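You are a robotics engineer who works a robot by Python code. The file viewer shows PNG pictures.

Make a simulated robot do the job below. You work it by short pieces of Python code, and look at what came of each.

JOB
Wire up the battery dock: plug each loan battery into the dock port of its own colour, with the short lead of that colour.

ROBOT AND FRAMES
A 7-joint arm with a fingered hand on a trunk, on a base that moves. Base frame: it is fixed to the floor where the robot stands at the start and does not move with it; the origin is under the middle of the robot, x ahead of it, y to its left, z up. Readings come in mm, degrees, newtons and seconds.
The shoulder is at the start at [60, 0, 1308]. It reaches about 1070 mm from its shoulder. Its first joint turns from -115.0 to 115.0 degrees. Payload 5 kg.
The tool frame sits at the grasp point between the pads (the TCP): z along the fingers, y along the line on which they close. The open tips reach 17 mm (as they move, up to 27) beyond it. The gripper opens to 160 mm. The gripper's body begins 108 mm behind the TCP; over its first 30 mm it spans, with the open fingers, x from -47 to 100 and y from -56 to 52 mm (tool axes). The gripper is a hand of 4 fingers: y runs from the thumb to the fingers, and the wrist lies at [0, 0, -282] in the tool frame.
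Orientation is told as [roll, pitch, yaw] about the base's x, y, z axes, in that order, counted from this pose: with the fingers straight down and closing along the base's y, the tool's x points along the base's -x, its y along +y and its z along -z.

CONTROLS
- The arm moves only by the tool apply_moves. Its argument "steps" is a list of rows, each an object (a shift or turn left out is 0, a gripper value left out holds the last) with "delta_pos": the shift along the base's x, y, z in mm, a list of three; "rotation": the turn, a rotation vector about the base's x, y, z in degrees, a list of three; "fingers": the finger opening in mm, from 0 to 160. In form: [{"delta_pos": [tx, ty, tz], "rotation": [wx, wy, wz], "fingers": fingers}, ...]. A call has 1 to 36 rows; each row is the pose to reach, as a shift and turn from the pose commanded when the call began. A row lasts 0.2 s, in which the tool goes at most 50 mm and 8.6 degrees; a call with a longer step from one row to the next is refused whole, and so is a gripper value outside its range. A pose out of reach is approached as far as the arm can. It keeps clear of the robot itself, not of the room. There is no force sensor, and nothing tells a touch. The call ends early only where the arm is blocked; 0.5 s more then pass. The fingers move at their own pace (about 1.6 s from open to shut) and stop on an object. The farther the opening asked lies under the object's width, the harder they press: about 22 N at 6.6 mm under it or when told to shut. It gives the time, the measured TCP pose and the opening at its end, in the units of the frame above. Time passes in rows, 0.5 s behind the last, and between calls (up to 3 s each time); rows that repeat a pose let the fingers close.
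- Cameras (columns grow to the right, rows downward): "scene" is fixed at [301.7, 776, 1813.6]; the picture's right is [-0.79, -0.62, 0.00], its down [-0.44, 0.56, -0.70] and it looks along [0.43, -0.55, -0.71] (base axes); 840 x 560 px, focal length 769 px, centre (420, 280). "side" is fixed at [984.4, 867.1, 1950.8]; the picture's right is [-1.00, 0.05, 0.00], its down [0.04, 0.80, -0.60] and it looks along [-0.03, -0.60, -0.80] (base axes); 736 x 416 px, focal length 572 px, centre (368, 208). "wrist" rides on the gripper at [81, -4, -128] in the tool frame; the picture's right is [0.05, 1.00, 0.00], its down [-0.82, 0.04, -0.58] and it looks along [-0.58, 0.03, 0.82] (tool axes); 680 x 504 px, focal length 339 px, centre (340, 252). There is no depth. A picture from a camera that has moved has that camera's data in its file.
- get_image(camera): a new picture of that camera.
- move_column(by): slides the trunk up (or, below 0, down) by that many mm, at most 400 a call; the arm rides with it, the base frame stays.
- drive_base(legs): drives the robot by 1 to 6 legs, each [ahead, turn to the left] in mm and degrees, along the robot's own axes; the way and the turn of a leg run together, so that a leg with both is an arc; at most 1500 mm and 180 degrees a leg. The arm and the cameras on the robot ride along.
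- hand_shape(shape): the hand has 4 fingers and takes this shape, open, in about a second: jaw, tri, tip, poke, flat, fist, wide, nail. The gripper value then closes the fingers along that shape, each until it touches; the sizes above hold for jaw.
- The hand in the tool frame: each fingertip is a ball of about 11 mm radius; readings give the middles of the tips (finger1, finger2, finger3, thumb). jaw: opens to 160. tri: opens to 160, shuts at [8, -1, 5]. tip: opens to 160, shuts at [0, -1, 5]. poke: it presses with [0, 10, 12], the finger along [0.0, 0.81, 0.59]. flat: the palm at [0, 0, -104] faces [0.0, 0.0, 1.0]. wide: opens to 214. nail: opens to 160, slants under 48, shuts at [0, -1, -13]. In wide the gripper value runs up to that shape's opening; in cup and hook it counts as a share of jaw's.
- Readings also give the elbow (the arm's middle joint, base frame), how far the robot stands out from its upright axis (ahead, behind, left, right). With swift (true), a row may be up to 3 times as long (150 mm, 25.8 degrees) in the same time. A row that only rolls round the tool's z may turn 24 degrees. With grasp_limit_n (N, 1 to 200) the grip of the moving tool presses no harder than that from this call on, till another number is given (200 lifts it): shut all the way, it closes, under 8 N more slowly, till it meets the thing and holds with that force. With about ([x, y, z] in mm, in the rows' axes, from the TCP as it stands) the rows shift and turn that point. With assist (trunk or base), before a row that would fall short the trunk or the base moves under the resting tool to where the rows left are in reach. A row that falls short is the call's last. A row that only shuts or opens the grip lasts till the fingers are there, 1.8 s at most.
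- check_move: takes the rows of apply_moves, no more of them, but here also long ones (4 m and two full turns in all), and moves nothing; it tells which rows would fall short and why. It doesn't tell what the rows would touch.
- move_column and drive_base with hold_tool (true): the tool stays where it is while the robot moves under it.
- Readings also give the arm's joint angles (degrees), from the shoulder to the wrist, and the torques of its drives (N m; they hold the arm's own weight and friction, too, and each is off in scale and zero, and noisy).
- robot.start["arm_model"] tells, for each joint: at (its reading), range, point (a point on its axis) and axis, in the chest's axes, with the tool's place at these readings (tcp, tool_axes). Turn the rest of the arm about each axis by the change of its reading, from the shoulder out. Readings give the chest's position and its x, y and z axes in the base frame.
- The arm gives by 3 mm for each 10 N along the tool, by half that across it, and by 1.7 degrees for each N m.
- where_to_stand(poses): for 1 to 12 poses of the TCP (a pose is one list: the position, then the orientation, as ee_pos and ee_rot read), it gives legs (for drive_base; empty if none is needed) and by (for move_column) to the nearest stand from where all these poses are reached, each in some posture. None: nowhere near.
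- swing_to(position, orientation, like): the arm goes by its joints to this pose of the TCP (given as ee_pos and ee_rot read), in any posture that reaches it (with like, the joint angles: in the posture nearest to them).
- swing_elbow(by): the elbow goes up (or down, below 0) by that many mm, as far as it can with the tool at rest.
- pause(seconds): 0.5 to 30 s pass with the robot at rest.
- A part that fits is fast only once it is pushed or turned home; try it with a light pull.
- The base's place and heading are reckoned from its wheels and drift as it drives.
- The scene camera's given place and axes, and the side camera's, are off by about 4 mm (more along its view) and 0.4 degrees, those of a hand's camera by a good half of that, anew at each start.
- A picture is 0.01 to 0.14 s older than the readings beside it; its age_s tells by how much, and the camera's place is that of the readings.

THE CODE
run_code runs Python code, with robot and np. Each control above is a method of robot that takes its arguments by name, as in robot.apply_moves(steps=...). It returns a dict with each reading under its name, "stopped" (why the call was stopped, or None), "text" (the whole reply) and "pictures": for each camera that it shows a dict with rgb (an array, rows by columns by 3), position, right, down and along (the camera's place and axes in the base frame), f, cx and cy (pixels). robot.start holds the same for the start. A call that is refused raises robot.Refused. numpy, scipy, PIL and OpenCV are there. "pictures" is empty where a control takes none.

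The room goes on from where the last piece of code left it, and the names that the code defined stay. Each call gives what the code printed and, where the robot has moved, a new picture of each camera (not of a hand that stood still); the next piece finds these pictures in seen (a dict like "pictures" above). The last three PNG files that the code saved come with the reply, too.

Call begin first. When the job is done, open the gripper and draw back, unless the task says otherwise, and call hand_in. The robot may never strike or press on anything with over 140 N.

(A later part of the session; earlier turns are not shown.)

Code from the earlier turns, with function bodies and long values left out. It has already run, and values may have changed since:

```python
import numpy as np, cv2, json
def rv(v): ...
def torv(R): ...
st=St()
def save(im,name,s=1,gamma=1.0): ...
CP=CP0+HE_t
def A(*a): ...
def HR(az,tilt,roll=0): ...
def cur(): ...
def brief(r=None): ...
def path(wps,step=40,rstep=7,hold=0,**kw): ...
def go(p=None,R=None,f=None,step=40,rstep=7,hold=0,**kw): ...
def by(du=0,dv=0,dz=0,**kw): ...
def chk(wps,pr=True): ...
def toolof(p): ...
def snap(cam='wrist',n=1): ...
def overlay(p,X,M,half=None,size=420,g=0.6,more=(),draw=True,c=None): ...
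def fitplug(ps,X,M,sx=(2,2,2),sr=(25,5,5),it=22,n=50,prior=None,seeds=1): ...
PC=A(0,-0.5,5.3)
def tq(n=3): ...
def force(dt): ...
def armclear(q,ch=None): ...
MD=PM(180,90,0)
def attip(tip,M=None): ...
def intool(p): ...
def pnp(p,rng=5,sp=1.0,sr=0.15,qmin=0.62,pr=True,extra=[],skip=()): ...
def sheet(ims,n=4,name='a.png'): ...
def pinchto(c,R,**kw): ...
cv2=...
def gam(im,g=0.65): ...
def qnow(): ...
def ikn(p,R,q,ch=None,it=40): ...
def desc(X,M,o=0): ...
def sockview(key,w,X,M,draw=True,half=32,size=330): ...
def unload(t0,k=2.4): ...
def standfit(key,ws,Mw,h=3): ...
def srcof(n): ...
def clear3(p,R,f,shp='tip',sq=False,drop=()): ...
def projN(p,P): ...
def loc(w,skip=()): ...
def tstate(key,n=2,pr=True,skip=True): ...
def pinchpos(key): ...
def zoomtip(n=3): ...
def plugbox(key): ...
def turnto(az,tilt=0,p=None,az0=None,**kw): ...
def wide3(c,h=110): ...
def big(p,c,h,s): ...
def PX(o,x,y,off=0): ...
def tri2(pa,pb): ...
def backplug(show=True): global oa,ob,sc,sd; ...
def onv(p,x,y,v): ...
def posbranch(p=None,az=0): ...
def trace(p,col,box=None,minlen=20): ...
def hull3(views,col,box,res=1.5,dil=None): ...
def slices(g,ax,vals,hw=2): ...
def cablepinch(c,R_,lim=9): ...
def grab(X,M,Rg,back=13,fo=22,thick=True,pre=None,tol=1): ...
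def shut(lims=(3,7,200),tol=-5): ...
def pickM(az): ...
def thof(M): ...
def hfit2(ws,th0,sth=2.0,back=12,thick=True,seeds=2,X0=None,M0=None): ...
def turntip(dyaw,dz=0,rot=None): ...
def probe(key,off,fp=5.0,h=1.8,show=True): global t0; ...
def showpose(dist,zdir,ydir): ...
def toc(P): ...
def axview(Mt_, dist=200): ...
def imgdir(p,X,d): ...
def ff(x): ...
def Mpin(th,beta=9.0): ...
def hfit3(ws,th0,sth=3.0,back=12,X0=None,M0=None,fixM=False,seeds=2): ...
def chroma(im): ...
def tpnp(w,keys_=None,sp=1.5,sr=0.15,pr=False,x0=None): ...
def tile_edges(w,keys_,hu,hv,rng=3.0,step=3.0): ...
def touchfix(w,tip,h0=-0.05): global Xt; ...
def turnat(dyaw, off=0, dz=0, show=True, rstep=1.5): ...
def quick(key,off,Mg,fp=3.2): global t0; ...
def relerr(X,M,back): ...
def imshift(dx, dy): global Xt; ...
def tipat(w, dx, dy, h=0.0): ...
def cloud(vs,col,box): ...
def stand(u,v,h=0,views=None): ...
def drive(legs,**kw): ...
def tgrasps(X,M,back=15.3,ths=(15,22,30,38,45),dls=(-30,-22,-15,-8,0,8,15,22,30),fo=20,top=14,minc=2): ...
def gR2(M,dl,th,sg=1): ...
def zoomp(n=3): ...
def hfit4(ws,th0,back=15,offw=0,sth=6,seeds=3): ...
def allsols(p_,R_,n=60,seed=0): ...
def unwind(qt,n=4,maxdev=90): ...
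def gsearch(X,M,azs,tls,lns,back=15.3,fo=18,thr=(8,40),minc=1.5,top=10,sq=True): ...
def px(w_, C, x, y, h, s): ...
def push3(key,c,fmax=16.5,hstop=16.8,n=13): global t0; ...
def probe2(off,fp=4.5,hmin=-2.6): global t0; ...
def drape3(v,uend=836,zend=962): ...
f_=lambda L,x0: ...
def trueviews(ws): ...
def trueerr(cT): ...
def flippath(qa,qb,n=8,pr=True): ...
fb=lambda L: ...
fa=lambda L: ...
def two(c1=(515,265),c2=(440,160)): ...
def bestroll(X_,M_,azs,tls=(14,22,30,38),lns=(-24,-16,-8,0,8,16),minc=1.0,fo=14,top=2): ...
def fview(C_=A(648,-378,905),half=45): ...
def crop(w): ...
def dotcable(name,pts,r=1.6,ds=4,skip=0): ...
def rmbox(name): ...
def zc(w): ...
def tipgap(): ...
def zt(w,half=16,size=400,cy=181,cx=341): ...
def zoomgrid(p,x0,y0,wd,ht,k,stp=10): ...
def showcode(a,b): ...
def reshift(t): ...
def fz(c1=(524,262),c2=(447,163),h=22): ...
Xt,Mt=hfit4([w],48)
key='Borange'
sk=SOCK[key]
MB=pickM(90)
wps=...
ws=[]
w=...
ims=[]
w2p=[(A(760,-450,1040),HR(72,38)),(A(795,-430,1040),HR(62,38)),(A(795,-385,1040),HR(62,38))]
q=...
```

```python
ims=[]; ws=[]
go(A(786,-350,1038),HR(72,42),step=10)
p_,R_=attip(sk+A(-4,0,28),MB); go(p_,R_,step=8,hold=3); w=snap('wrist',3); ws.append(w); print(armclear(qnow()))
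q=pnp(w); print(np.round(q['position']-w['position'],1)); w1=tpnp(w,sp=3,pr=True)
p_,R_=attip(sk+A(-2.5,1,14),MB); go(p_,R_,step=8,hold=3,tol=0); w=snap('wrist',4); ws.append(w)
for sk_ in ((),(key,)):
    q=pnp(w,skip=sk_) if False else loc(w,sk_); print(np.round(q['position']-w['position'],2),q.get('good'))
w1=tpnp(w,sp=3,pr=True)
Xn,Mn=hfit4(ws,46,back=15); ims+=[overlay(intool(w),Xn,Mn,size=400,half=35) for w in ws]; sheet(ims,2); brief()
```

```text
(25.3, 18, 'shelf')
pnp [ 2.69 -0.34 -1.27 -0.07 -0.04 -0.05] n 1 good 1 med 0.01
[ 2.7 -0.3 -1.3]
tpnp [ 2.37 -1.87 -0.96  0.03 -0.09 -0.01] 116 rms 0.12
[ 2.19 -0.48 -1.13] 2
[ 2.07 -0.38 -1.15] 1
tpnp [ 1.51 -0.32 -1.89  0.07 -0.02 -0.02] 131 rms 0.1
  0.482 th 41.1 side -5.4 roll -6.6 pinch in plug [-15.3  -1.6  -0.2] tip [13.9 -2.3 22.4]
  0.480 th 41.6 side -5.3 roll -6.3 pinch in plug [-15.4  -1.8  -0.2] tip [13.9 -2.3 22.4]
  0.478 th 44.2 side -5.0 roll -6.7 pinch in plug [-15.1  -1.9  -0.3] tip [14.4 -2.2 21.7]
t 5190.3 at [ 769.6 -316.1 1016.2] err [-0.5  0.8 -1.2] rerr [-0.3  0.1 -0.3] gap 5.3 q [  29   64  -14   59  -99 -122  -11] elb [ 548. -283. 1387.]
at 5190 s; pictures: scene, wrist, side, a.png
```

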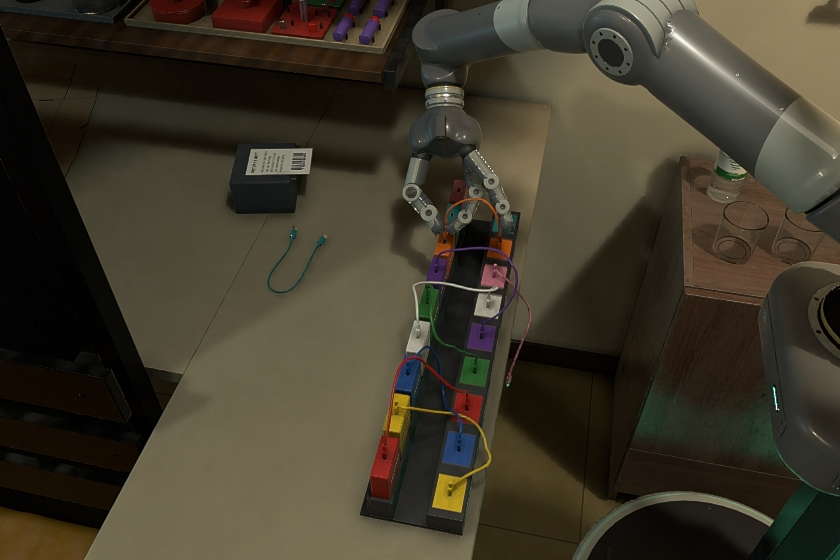

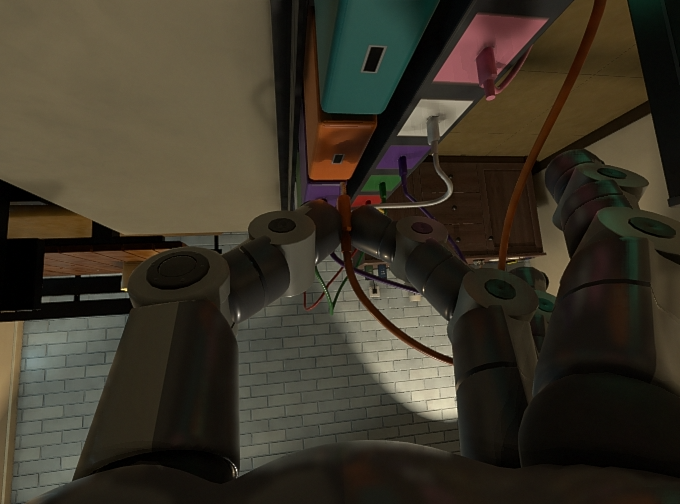

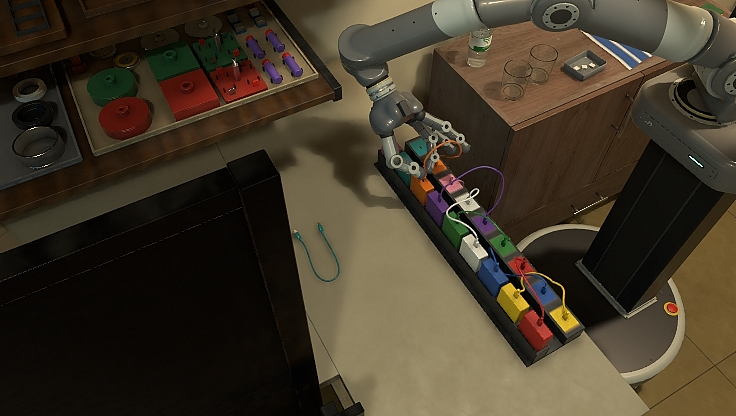

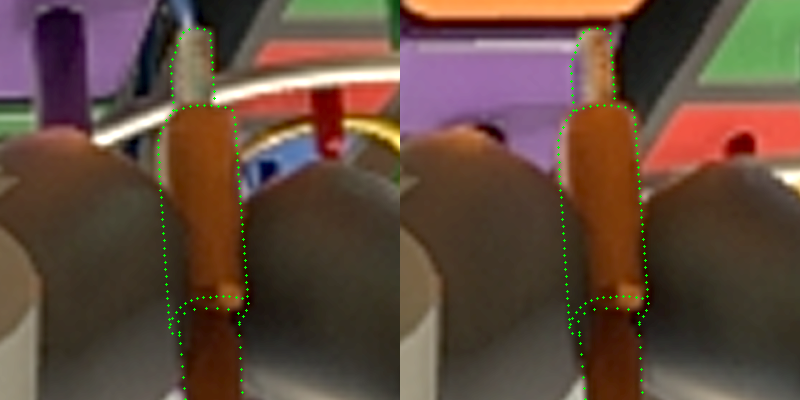

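```python
ims=[]; LOC=None
T=Xt+7.3*Mt[:,0]; r_=(T-CP)/np.linalg.norm(T-CP); Xt=Xt+0.6*r_+A(0,0.1,0)
p_,R_=attip(sk+A(0,0,7)-A(2.1,-0.4,-1.1),MB); go(p_,R_,step=5,hold=3,tol=0)
def tst(pr=True):
    w=snap('wrist',4); q=loc(w,()); tp,tR=toolof(q); tip=tp+tR@(Xt+7.3*Mt[:,0])-sk
    if pr: print('  tip',np.round(tip,2),q['good'],'offs',np.round(q['position']-w['position'],2))
    return w,q,tip,tp+tR@Xt,tR@Mt
for i in range(4):
    w,q,tip,X_,M_=tst(); e=A(0,0,3)-tip
    if np.hypot(*e[:2])<0.35 and abs(e[2])<0.8: break
    p_,R_=cur(); path([(p_+e+A(0,0,2.5),R_),(p_+e,R_)],hold=1,tol=-10)
ims.append(sockview(key,q,X_,M_,True)); t0=tq(3)
for i in range(8):
    lat=np.clip(-tip[:2]*0.4,-0.3,0.3)
    by(lat[0],lat[1],-0.8,hold=2,tol=-10); F=force(tq(3)-t0); print(np.round(F,1),end=''); w,q,tip,X_,M_=tst(); ims.append(zt(w,size=330,half=14,cy=184,cx=342))
    if F[2]>2.0 or tip[2]<-2.5: break
sheet(ims,4)
```

```text
tip [-1.02 -0.83  6.23] 2 offs [ 3.22 -0.22 -0.57]
  tip [0.35 0.38 3.42] 1 offs [ 2.86 -0.38 -2.22]
  tip [-0.51  0.9   1.67] 1 offs [ 1.6  -0.34 -2.66]
  tip [ 0.48 -1.26  4.85] 2 offs [ 1.78 -2.16 -1.37]
[ 0.2 -0.1 -0.1]  tip [-1.    1.23  1.74] 1 offs [ 1.75 -0.21 -0.98]
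[-0.  -0.1 -0.1]  tip [-0.44  3.01 -0.66] 1 offs [ 1.67 -0.29 -3.02]
[ 0.1  0.1 -0.3]  tip [-0.95  1.69 -1.18] 1 offs [ 2.86 -0.31 -2.96]
[ 0.2 -0.3 -0.1]  tip [ 0.18  1.72 -1.23] 1 offs [ 2.23 -0.28 -2.91]
[-0.  -0.1  1.2]  tip [ 0.45 -0.11 -1.49] 1 offs [ 2.01 -0.27 -1.45]
[-0.1 -0.2  1.4]  tip [ 0.46 -0.11 -1.48] 1 offs [ 2.02 -0.27 -1.44]
[ 0.2 -0.7  3.1]  tip [ 0.3  -0.23 -2.11] 1 offs [ 1.73 -0.21 -1.14]
at 5207 s; pictures: scene, wrist, side, a.png
```

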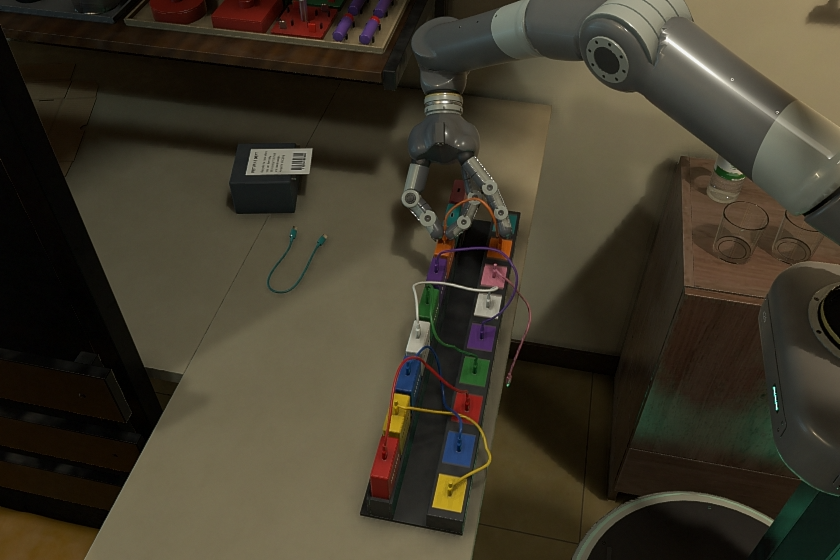

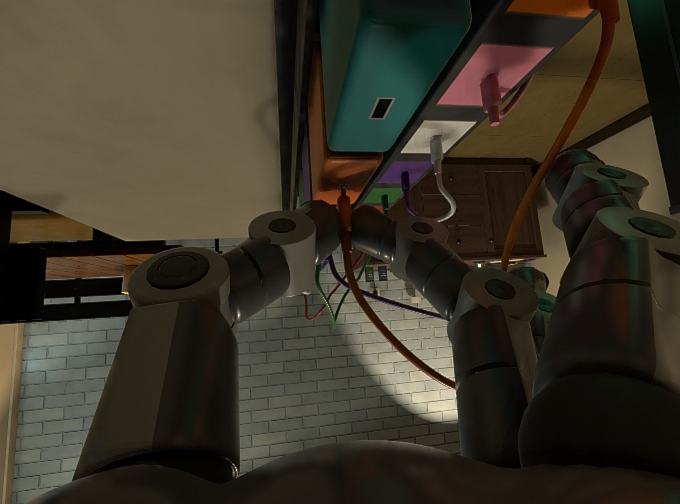

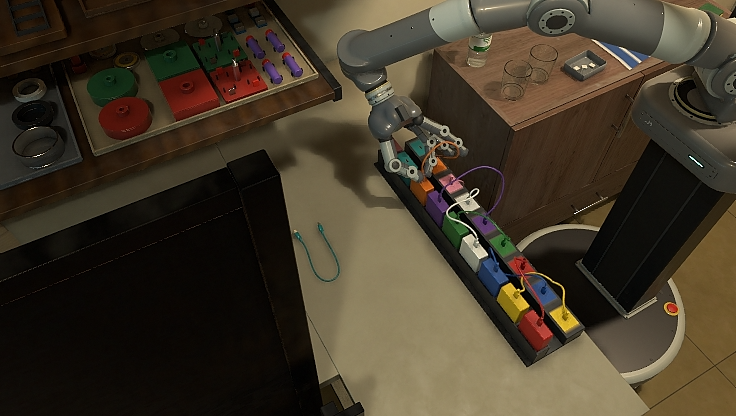

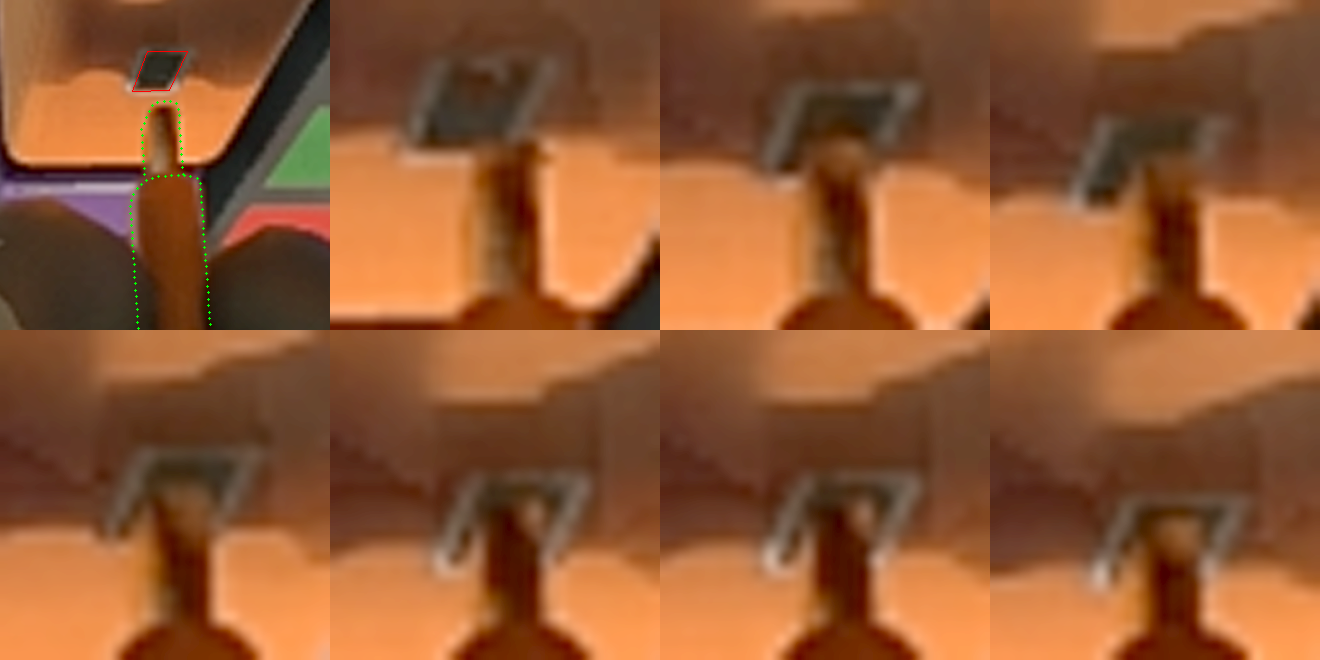

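```python
ims=[]
for i in range(8):
    by(float(np.clip(F[0]*0.12,-0.25,0.25)),float(np.clip(F[1]*0.08,-0.2,0.2)),-1.0,hold=2,tol=-12); F=force(tq(3)-t0); w=snap('wrist',4)
    print(np.round(F,1),np.round(toolof(w)[0]+toolof(w)[1]@PC-sk,2)); ims.append(zt(w,size=330,half=20,cy=192,cx=342))
    if F[2]>12.5: break
sheet(ims,4)
```

```text
[ 1.4 -1.2  5.1] [-2.49  0.09 20.78]
[ 0.9 -1.7  7.4] [-2.27 -0.14 20.37]
[ 0.7 -1.6  7.7] [-2.3   0.43 20.79]
[ 0.5 -1.9  9.8] [-2.23 -0.14 20.43]
[ 0.2 -2.3 11.2] [-1.7  -1.81 19.82]
[ 0.5 -2.7 12.8] [-1.91 -1.9  19.51]
at 5218 s; pictures: scene, wrist, side, a.png
```

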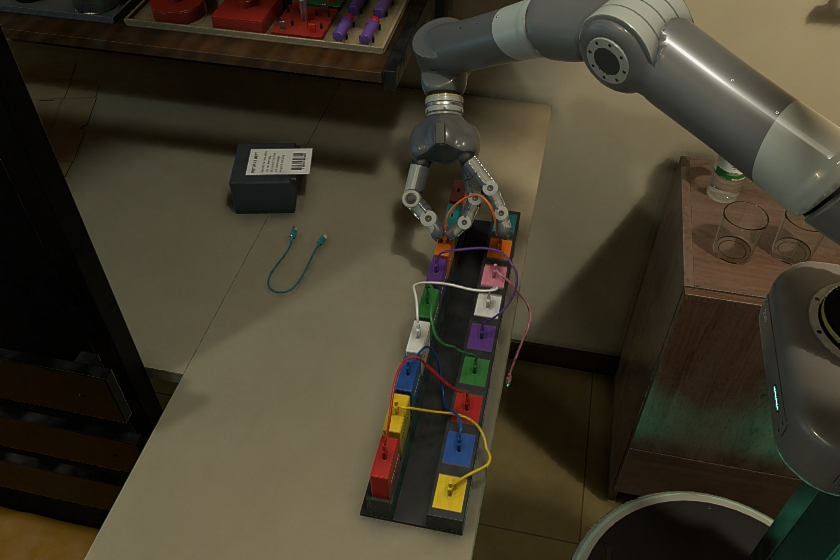

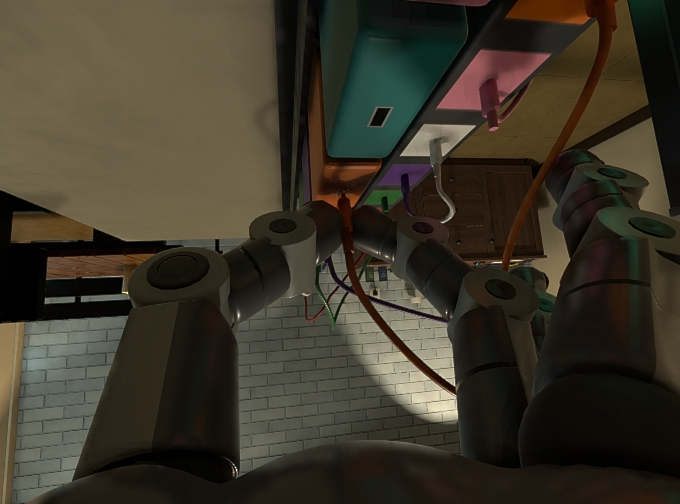

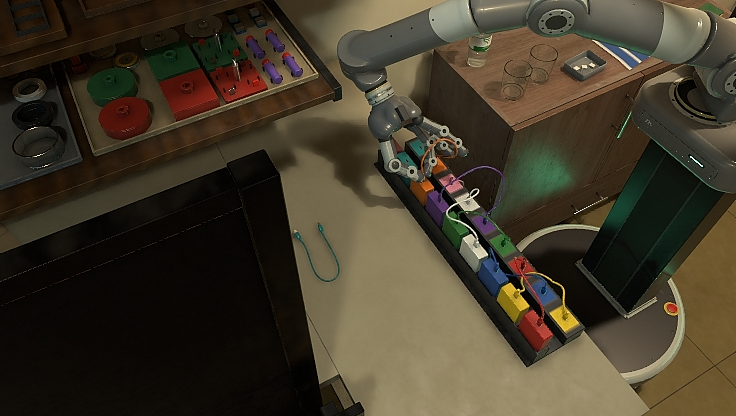

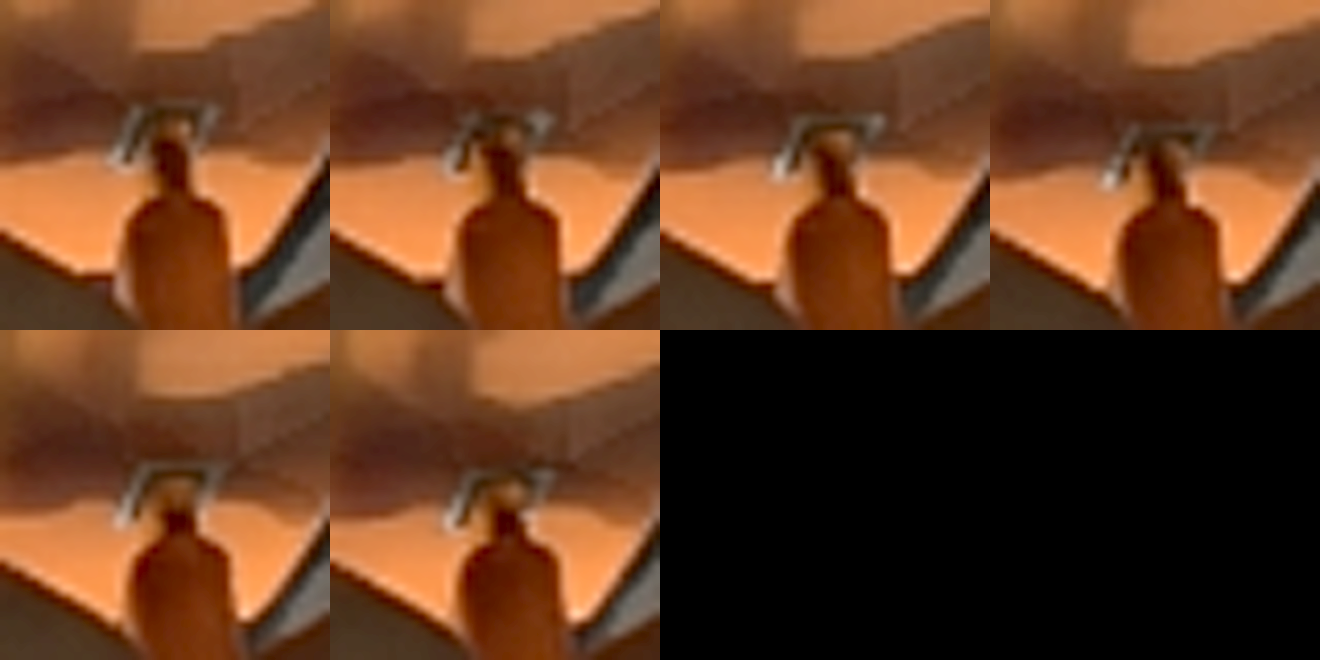

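```python
ims=[]
unload(t0); ims.append(zt(snap('wrist',4),size=330,half=20,cy=192,cx=342)); go(f=14,hold=3,tol=-15); ims.append(zt(snap('wrist',4),size=330,half=30,cy=200,cx=342)); by(0,0,6,tol=-15,hold=1)
pinchto(sk+A(0,0,26)-A(2,-0.4,-1), HR(91,22),hold=2,tol=-5); brief()
w=snap('wrist',3); w1=tpnp(w,sp=3,x0=A(2,-0.4,-1),pr=True); d0=w1['dx'][:3]; q=pnp(w); print(np.round(q['position']-w['position'],1))
LOC=None
w=loc(w,(key,)); X1,M1=standfit(key,[w],pickM(90),h=3.5); ims.append(sockview(key,w,X1,M1,True,half=40)); ims.append(sockview(key,w,X1,M1,False,half=40)); sheet(ims,4)
```

```text
unloaded F [ 0.5 -0.4  1.2]
t 5225.4 at [ 769.5 -314.9 1009.4] err [-0.   0.6 -0.5] rerr [ 0.  -0.1 -0.1] gap 12.7 q [  10   50  -32   85 -111  -85  -33] elb [ 540. -173. 1476.] 
tpnp [ 2.48 -0.76 -0.12  0.17 -0.01  0.09] 126 rms 0.14
pnp [ 2.66  0.05 -0.03  0.   -0.05 -0.02] n 1 good 1 med 0.01
[ 2.7  0.  -0. ]
stand 0.60 X [-1.1 -1.   5. ] lean [-15.6 -13.4] yaw 2.7
at 5225 s; pictures: scene, wrist, side, a.png
```

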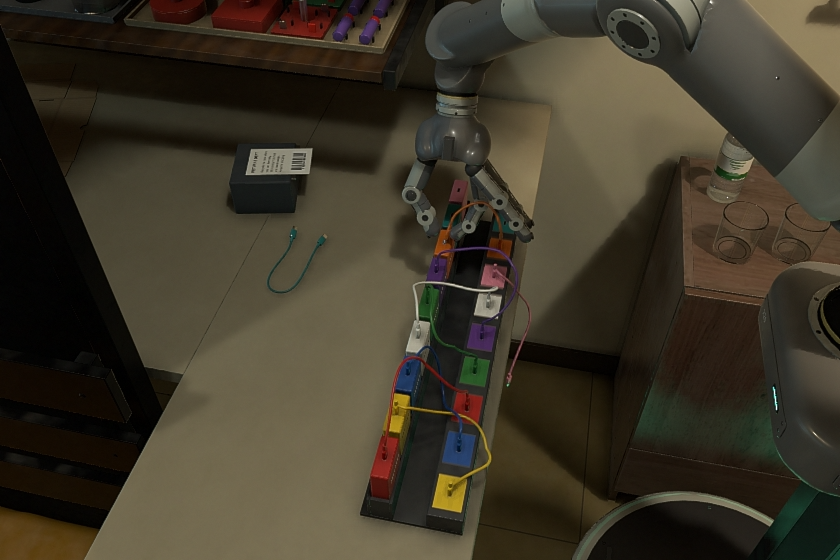

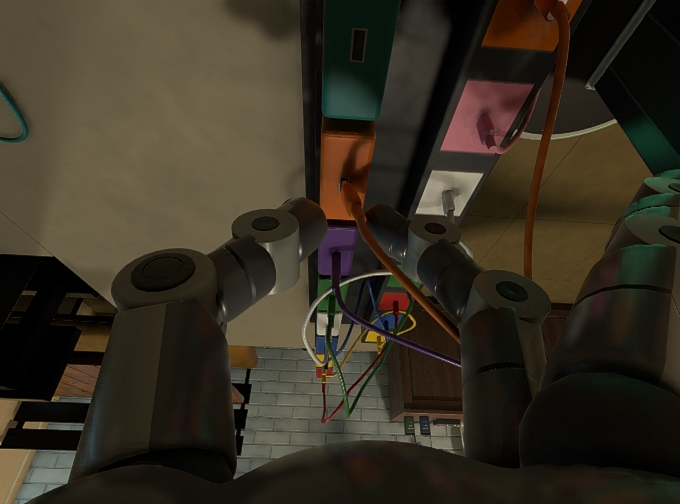

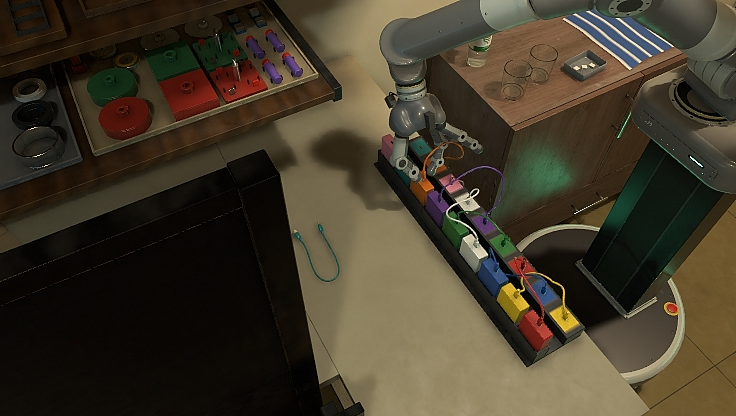

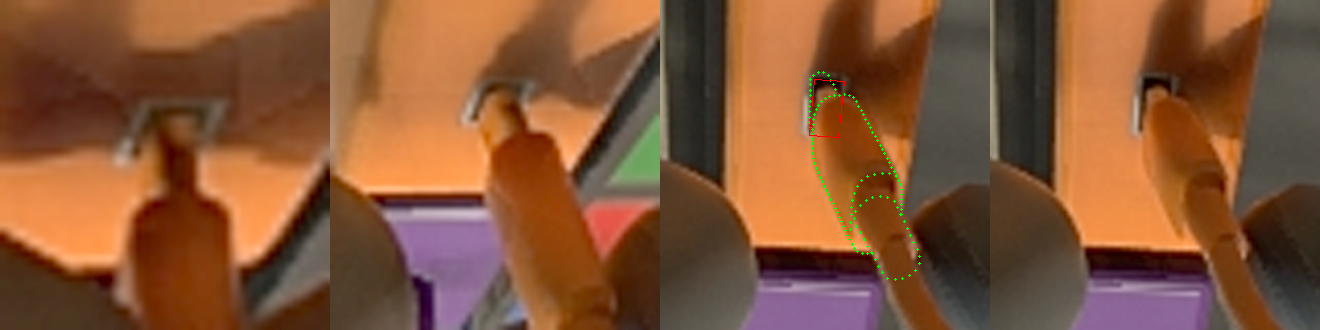

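```python
print(srcof('standfit'))
w=snap('wrist',8); q=loc(w,(key,)); q['mask']=None
res=[]
for lu,lv,h in ((-15,-13,5),(-15,0,6),(-15,-25,4.5),(-15,10,6.5)):
    M0=rv([-lv,lu,0])@pickM(90); tip0=sk+A(0,0,h-7.3); X0=tip0-7.3*M0[:,0]
    def prior(X,M):
        t=X+7.3*M[:,0]-sk; return 0.006*(t[0]/0.6)**2+0.006*(t[1]/0.7)**2
    r_=max(fitplug([q],X0,M0,sx=(0.8,0.8,0.8),sr=(3,4,4),prior=prior,seeds=2),key=lambda r:r[0]); res.append(r_)
    print('%.3f'%r_[0],desc(r_[1]-sk,r_[2]),'tip',np.round(r_[1]+7.3*r_[2][:,0]-sk,1),'pinchpt',np.round(r_[1]-15*r_[2][:,0]-sk,1))
ims=[overlay(q,r_[1],r_[2],size=400,half=28) for r_ in res]+[overlay(q,res[0][1],res[0][2],size=400,half=28,draw=False)]
s=snap('scene',8); ims.append(zoomgrid(s,425,210,40,40,10,5)); sheet(ims,3)
tp,tR=toolof(q); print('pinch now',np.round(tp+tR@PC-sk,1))
```

```text
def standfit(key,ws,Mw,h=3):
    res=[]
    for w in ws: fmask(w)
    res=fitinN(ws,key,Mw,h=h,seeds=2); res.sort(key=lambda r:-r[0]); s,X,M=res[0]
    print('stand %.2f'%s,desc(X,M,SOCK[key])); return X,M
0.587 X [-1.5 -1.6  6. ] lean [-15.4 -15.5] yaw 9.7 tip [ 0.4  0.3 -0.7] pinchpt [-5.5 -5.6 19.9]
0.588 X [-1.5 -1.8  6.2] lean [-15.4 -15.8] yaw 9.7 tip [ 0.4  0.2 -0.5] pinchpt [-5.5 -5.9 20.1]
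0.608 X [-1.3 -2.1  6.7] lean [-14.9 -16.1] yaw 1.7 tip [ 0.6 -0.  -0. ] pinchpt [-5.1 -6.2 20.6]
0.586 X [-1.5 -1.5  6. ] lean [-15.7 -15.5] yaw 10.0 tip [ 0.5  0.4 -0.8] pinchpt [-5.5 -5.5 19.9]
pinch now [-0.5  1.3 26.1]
at 5225 s; pictures: a.png
```

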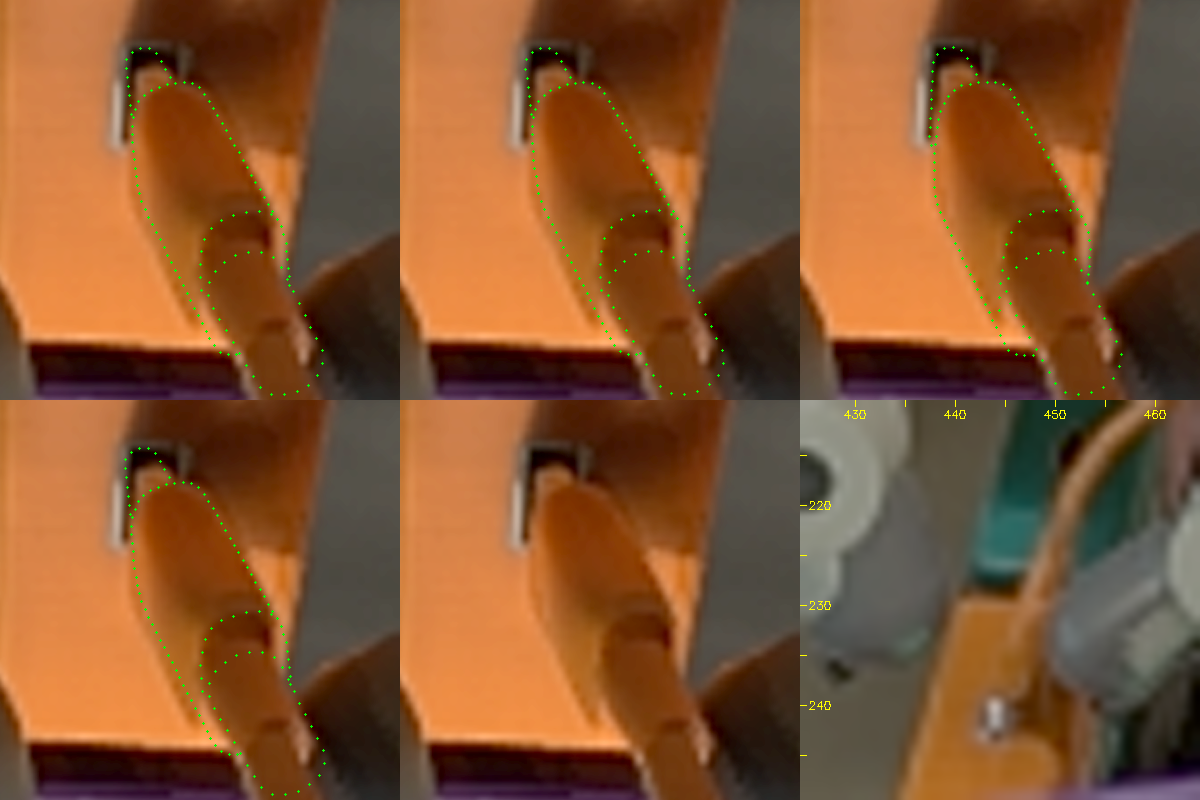

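```python
ims=[]
tgt=A(-3.5,-5.6,20.4)
def pe():
    w=snap('wrist',3); q=loc(w,(key,)); tp,tR=toolof(q); pc=tp+tR@PC-sk; print('pinch',np.round(pc,1)); return q,pc
q,pc=pe(); e=tgt-pc
by(e[0]*0.5,e[1]*0.55,e[2]*0.4,hold=2,tol=-5,step=3); q,pc=pe(); ims.append(sockview(key,q,sk,MD,False,half=40)); e=tgt-pc
by(*e,hold=3,tol=-5,step=3); q,pc=pe(); ims.append(sockview(key,q,sk,MD,False,half=40))
q['mask']=None; r0=res[1]
r_=max(fitplug([q],r0[1],r0[2],sx=(0.8,0.8,0.8),sr=(3,3,3),prior=prior,seeds=2),key=lambda r:r[0])
print('%.3f'%r_[0],desc(r_[1]-sk,r_[2]),'tip',np.round(r_[1]+7.3*r_[2][:,0]-sk,1),'pinchpt',np.round(r_[1]-15*r_[2][:,0]-sk,1)); ims.append(overlay(q,r_[1],r_[2],size=330,half=35)); sheet(ims,3)
```

```text
pinch [-0.5  1.3 26.1]
pinch [-1.7 -3.2 25.4]
pinch [-3.8 -4.9 18.6]
0.626 X [-1.8 -2.1  6.3] lean [-18.3 -17.8] yaw 5.2 tip [ 0.5  0.2 -0.3] pinchpt [-6.5 -6.7 19.8]
at 5227 s; pictures: scene, wrist, side, a.png
```

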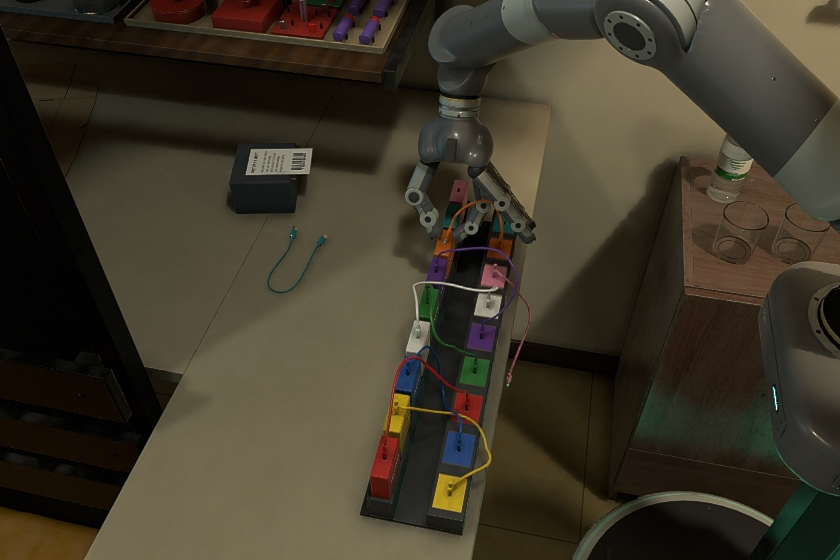

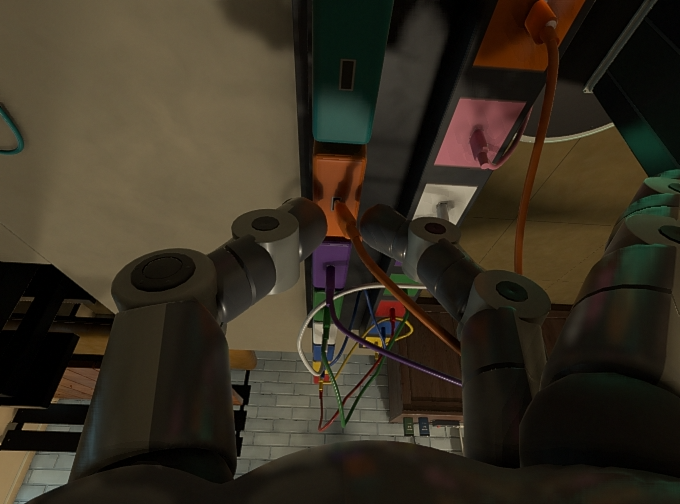

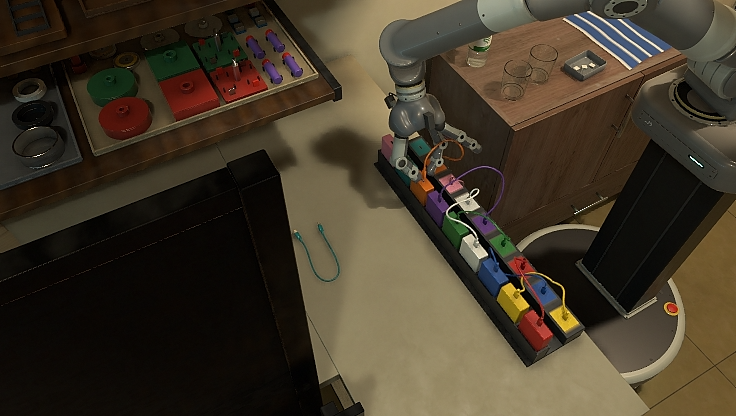

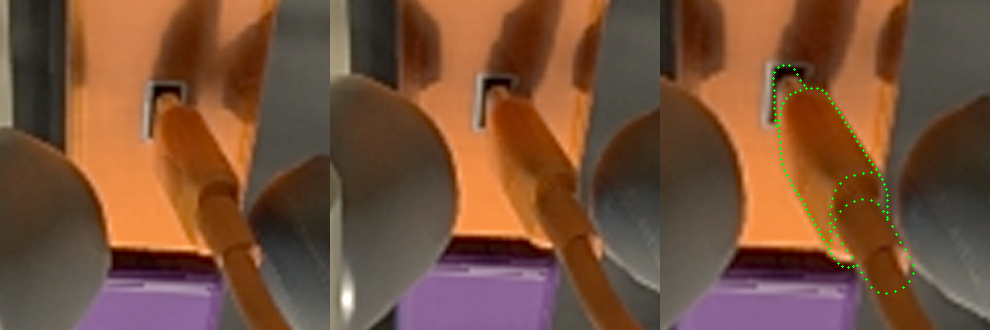

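```python
ims=[]
by(-0.3,-1.3,1.0,hold=3,tol=-5); q,pc=pe(); ims.append(zc(q))
go(f=4,hold=6,tol=-5,grasp_limit_n=3); print('gap',st.r['finger_gap'],tipgap()); ims.append(zc(snap('wrist',2)))
go(f=0,hold=3,tol=-5,grasp_limit_n=7); print('gap',st.r['finger_gap'],tipgap()); w=snap('wrist',4); ims.append(zc(w))
Xa,Ma=hfit4([w],6); ims.append(overlay(intool(w),Xa,Ma,size=400,half=35)); sheet(ims,4)
```

```text
pinch [-4.5 -5.9 19.2]
gap 5.8 25.2
gap 4.2 24.1
  0.440 th 1.8 side -12.4 roll -1.1 pinch in plug [-15.7  -0.1   0.4] tip [ 0.9 -5.6 27.3]
  0.439 th 6.7 side -13.0 roll -1.8 pinch in plug [-14.2  -0.5   0.2] tip [ 2.2 -5.7 25.7]
  0.422 th -2.3 side -10.6 roll -0.9 pinch in plug [-15.3   0.4   0.2] tip [-0.2 -5.  27. ]
at 5232 s; pictures: scene, wrist, side, a.png
```

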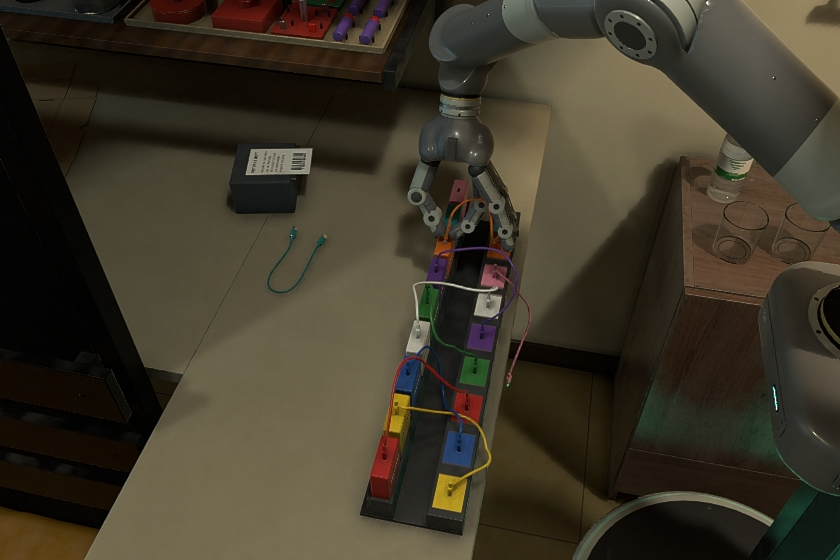

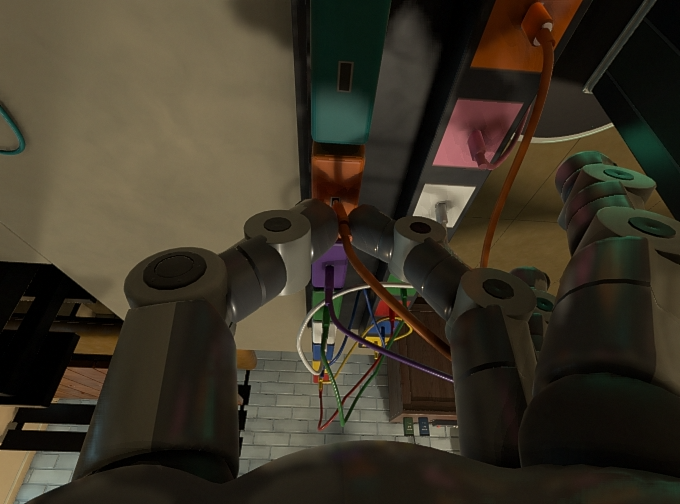

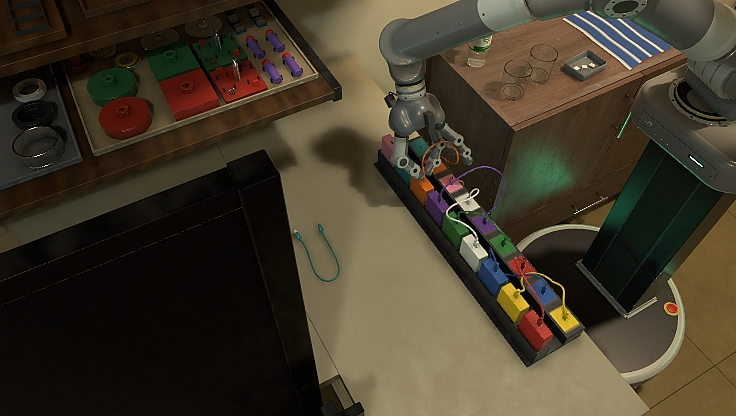

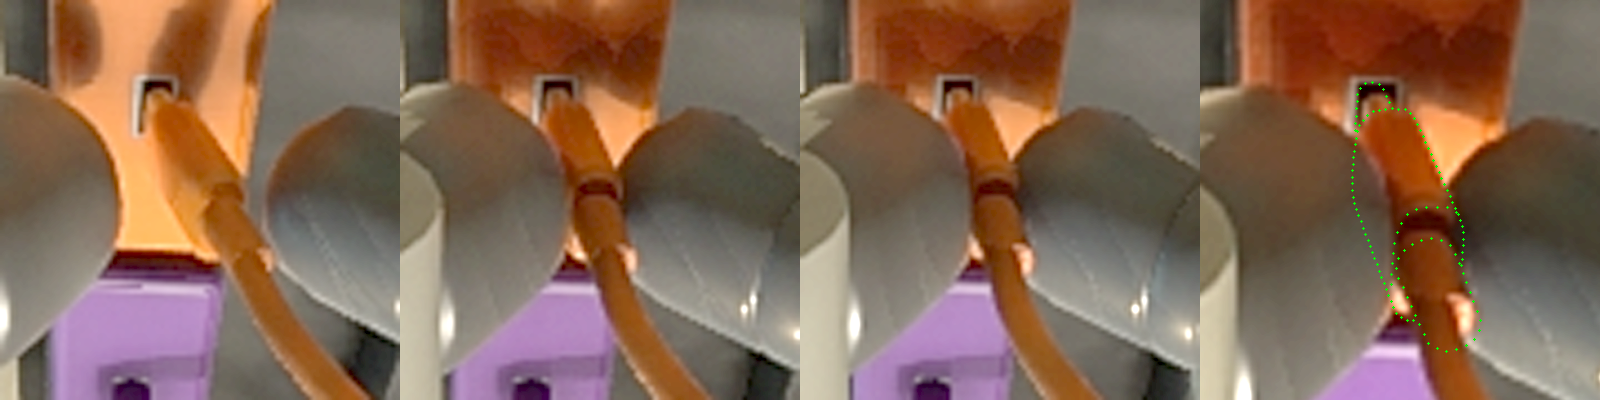

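```python
ims=[]
w=snap('wrist',4); q=loc(w,(key,)); tp,tR=toolof(q)
Mt=Mpin(4.5,10.5)@rv([1,0,0]); Tt=tR.T@(sk+A(0.3,0.1,-0.4)-tp); print('tip in tool',np.round(Tt,1),'from pinch',np.round(np.linalg.norm(Tt-PC),1), np.round(Mt[:,0],2))
Tt=0.5*Tt+0.5*A(1.6,-5.6,26.4); Xt=Tt-7.3*Mt[:,0]
p0_,R0_=cur(); tipW=p0_+R0_@Tt
_,Rf=attip(sk,pickM(90)); dv=torv(Rf@R0_.T); print('rot',np.round(dv,1))
for s_ in (0.33,0.66,1.0):
    R_=rv(dv*s_)@R0_; p_=tipW-R_@Tt; print(clear3(p_,R_,0,sq=True))
t0=tq(3)
for s_ in (0.33,0.66,1.0):
    R_=rv(dv*s_)@R0_; p_=tipW-R_@Tt; go(p_,R_,hold=2,tol=-6,step=3,rstep=3); w=snap('wrist',3); ims.append(zc(w)); print(np.round(force(tq(3)-t0),1),st.r['finger_gap'])
sheet(ims,3); brief()
```

```text
tip in tool [ 1.8 -5.3 25.9] from pinch 21.2 [ 0.08 -0.18  0.98]
rot [-17.6  10.    2.4]
(3.7, 'thnail', 'bats')
(3.6, 'thnail', 'bats')
(3.4, 'thnail', 'bats')
[-0.4  0.3  0.4] 3.9
[0.2 1.1 0.1] 3.9
[ 0.8  1.7 -0.3] 3.9
t 5239.4 at [ 771.3 -314.7 1005.7] err [0.7 0.4 0.2] rerr [ 0.  -0.1 -0.2] gap 3.9 q [  -4   53  -41   83 -124  -81  -22] elb [ 557. -102. 1460.]
at 5239 s; pictures: scene, wrist, side, a.png
```

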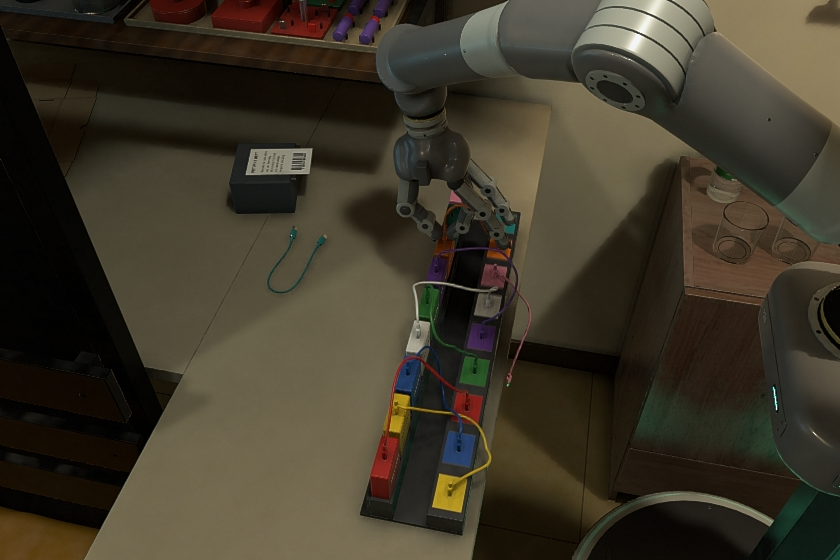

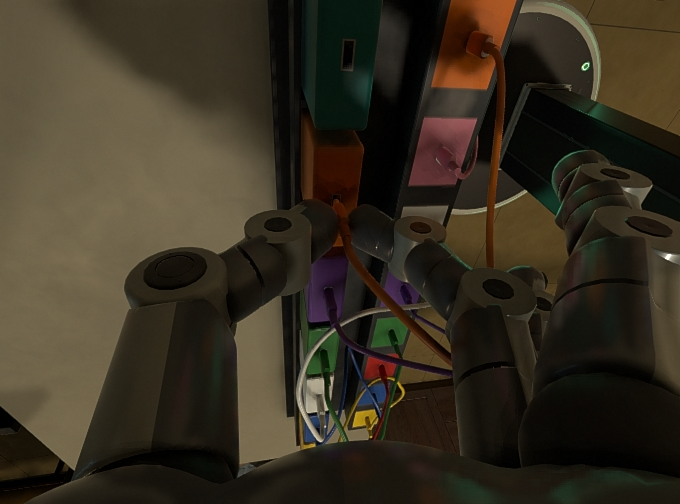

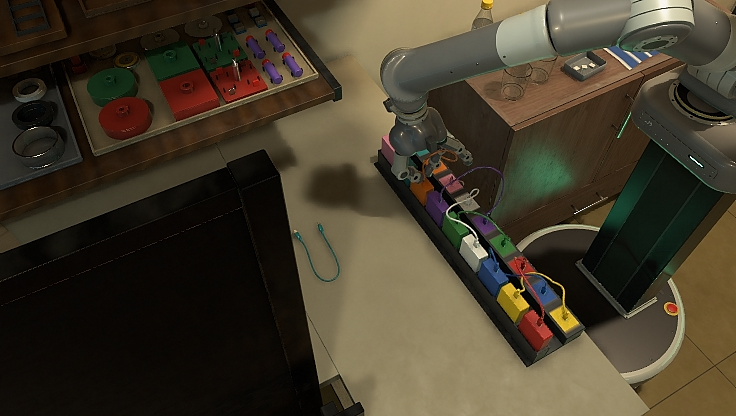

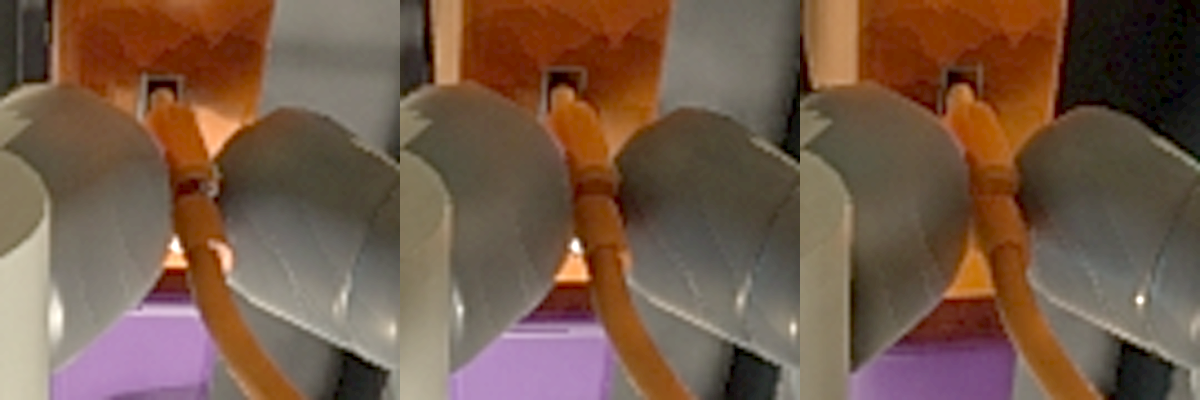

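```python
ims=[]
ims.append(zt(snap('wrist',6),size=400,half=16,cy=205,cx=338))
go(f=0,hold=3,tol=-6,grasp_limit_n=200); print(st.r['finger_gap'],tipgap(),np.round(force(tq(3)-t0),1))
w=snap('wrist',6); ims.append(zt(w,size=400,half=16,cy=205,cx=338))
Xn,Mn=hfit4([w],4); ims.append(overlay(intool(w),Xn,Mn,size=400,half=30))
for sk_ in ((),(key,)):
    q=loc(w,sk_); tp,tR=toolof(q); print(np.round(q['position']-w['position'],2),q['good'],np.round(tp+tR@(Xn+7.3*Mn[:,0])-sk,2),desc(tp+tR@Xn-sk,tR@Mn))
q=tpnp(w,sp=3,x0=A(2.5,-0.4,-0.5),pr=True); tp,tR=toolof(q); print(np.round(tp+tR@(Xn+7.3*Mn[:,0])-sk,2)); ims.append(sockview(key,q,tp+tR@Xn,tR@Mn,True)); ims[-1]=cv2.resize(ims[-1],(400,400))
sheet(ims,4)
```

```text
2.8 23.4 [ 1.4  1.7 -1. ]
  0.401 th 1.5 side -9.9 roll -1.0 pinch in plug [-15.9  -0.2  -0.1] tip [ 0.6 -4.5 27. ]
  0.401 th 1.5 side -10.0 roll -1.0 pinch in plug [-15.9  -0.2  -0.1] tip [ 0.6 -4.4 27. ]
  0.400 th 1.5 side -9.8 roll -0.9 pinch in plug [-15.9  -0.2  -0.1] tip [ 0.6 -4.4 27. ]
[ 3.12 -0.82 -0.32] 1 [ 0.07  1.37 -0.33] X [0.1 1.  7. ] lean [ 0.4 -3. ] yaw -0.1
[ 3.12 -0.82 -0.32] 1 [ 0.07  1.37 -0.33] X [0.1 1.  7. ] lean [ 0.4 -3. ] yaw -0.1
tpnp [ 3.05 -1.67 -0.73  0.17 -0.01  0.14] 208 rms 0.15
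[-0.35  1.   -0.36]
at 5241 s; pictures: scene, wrist, side, a.png
```

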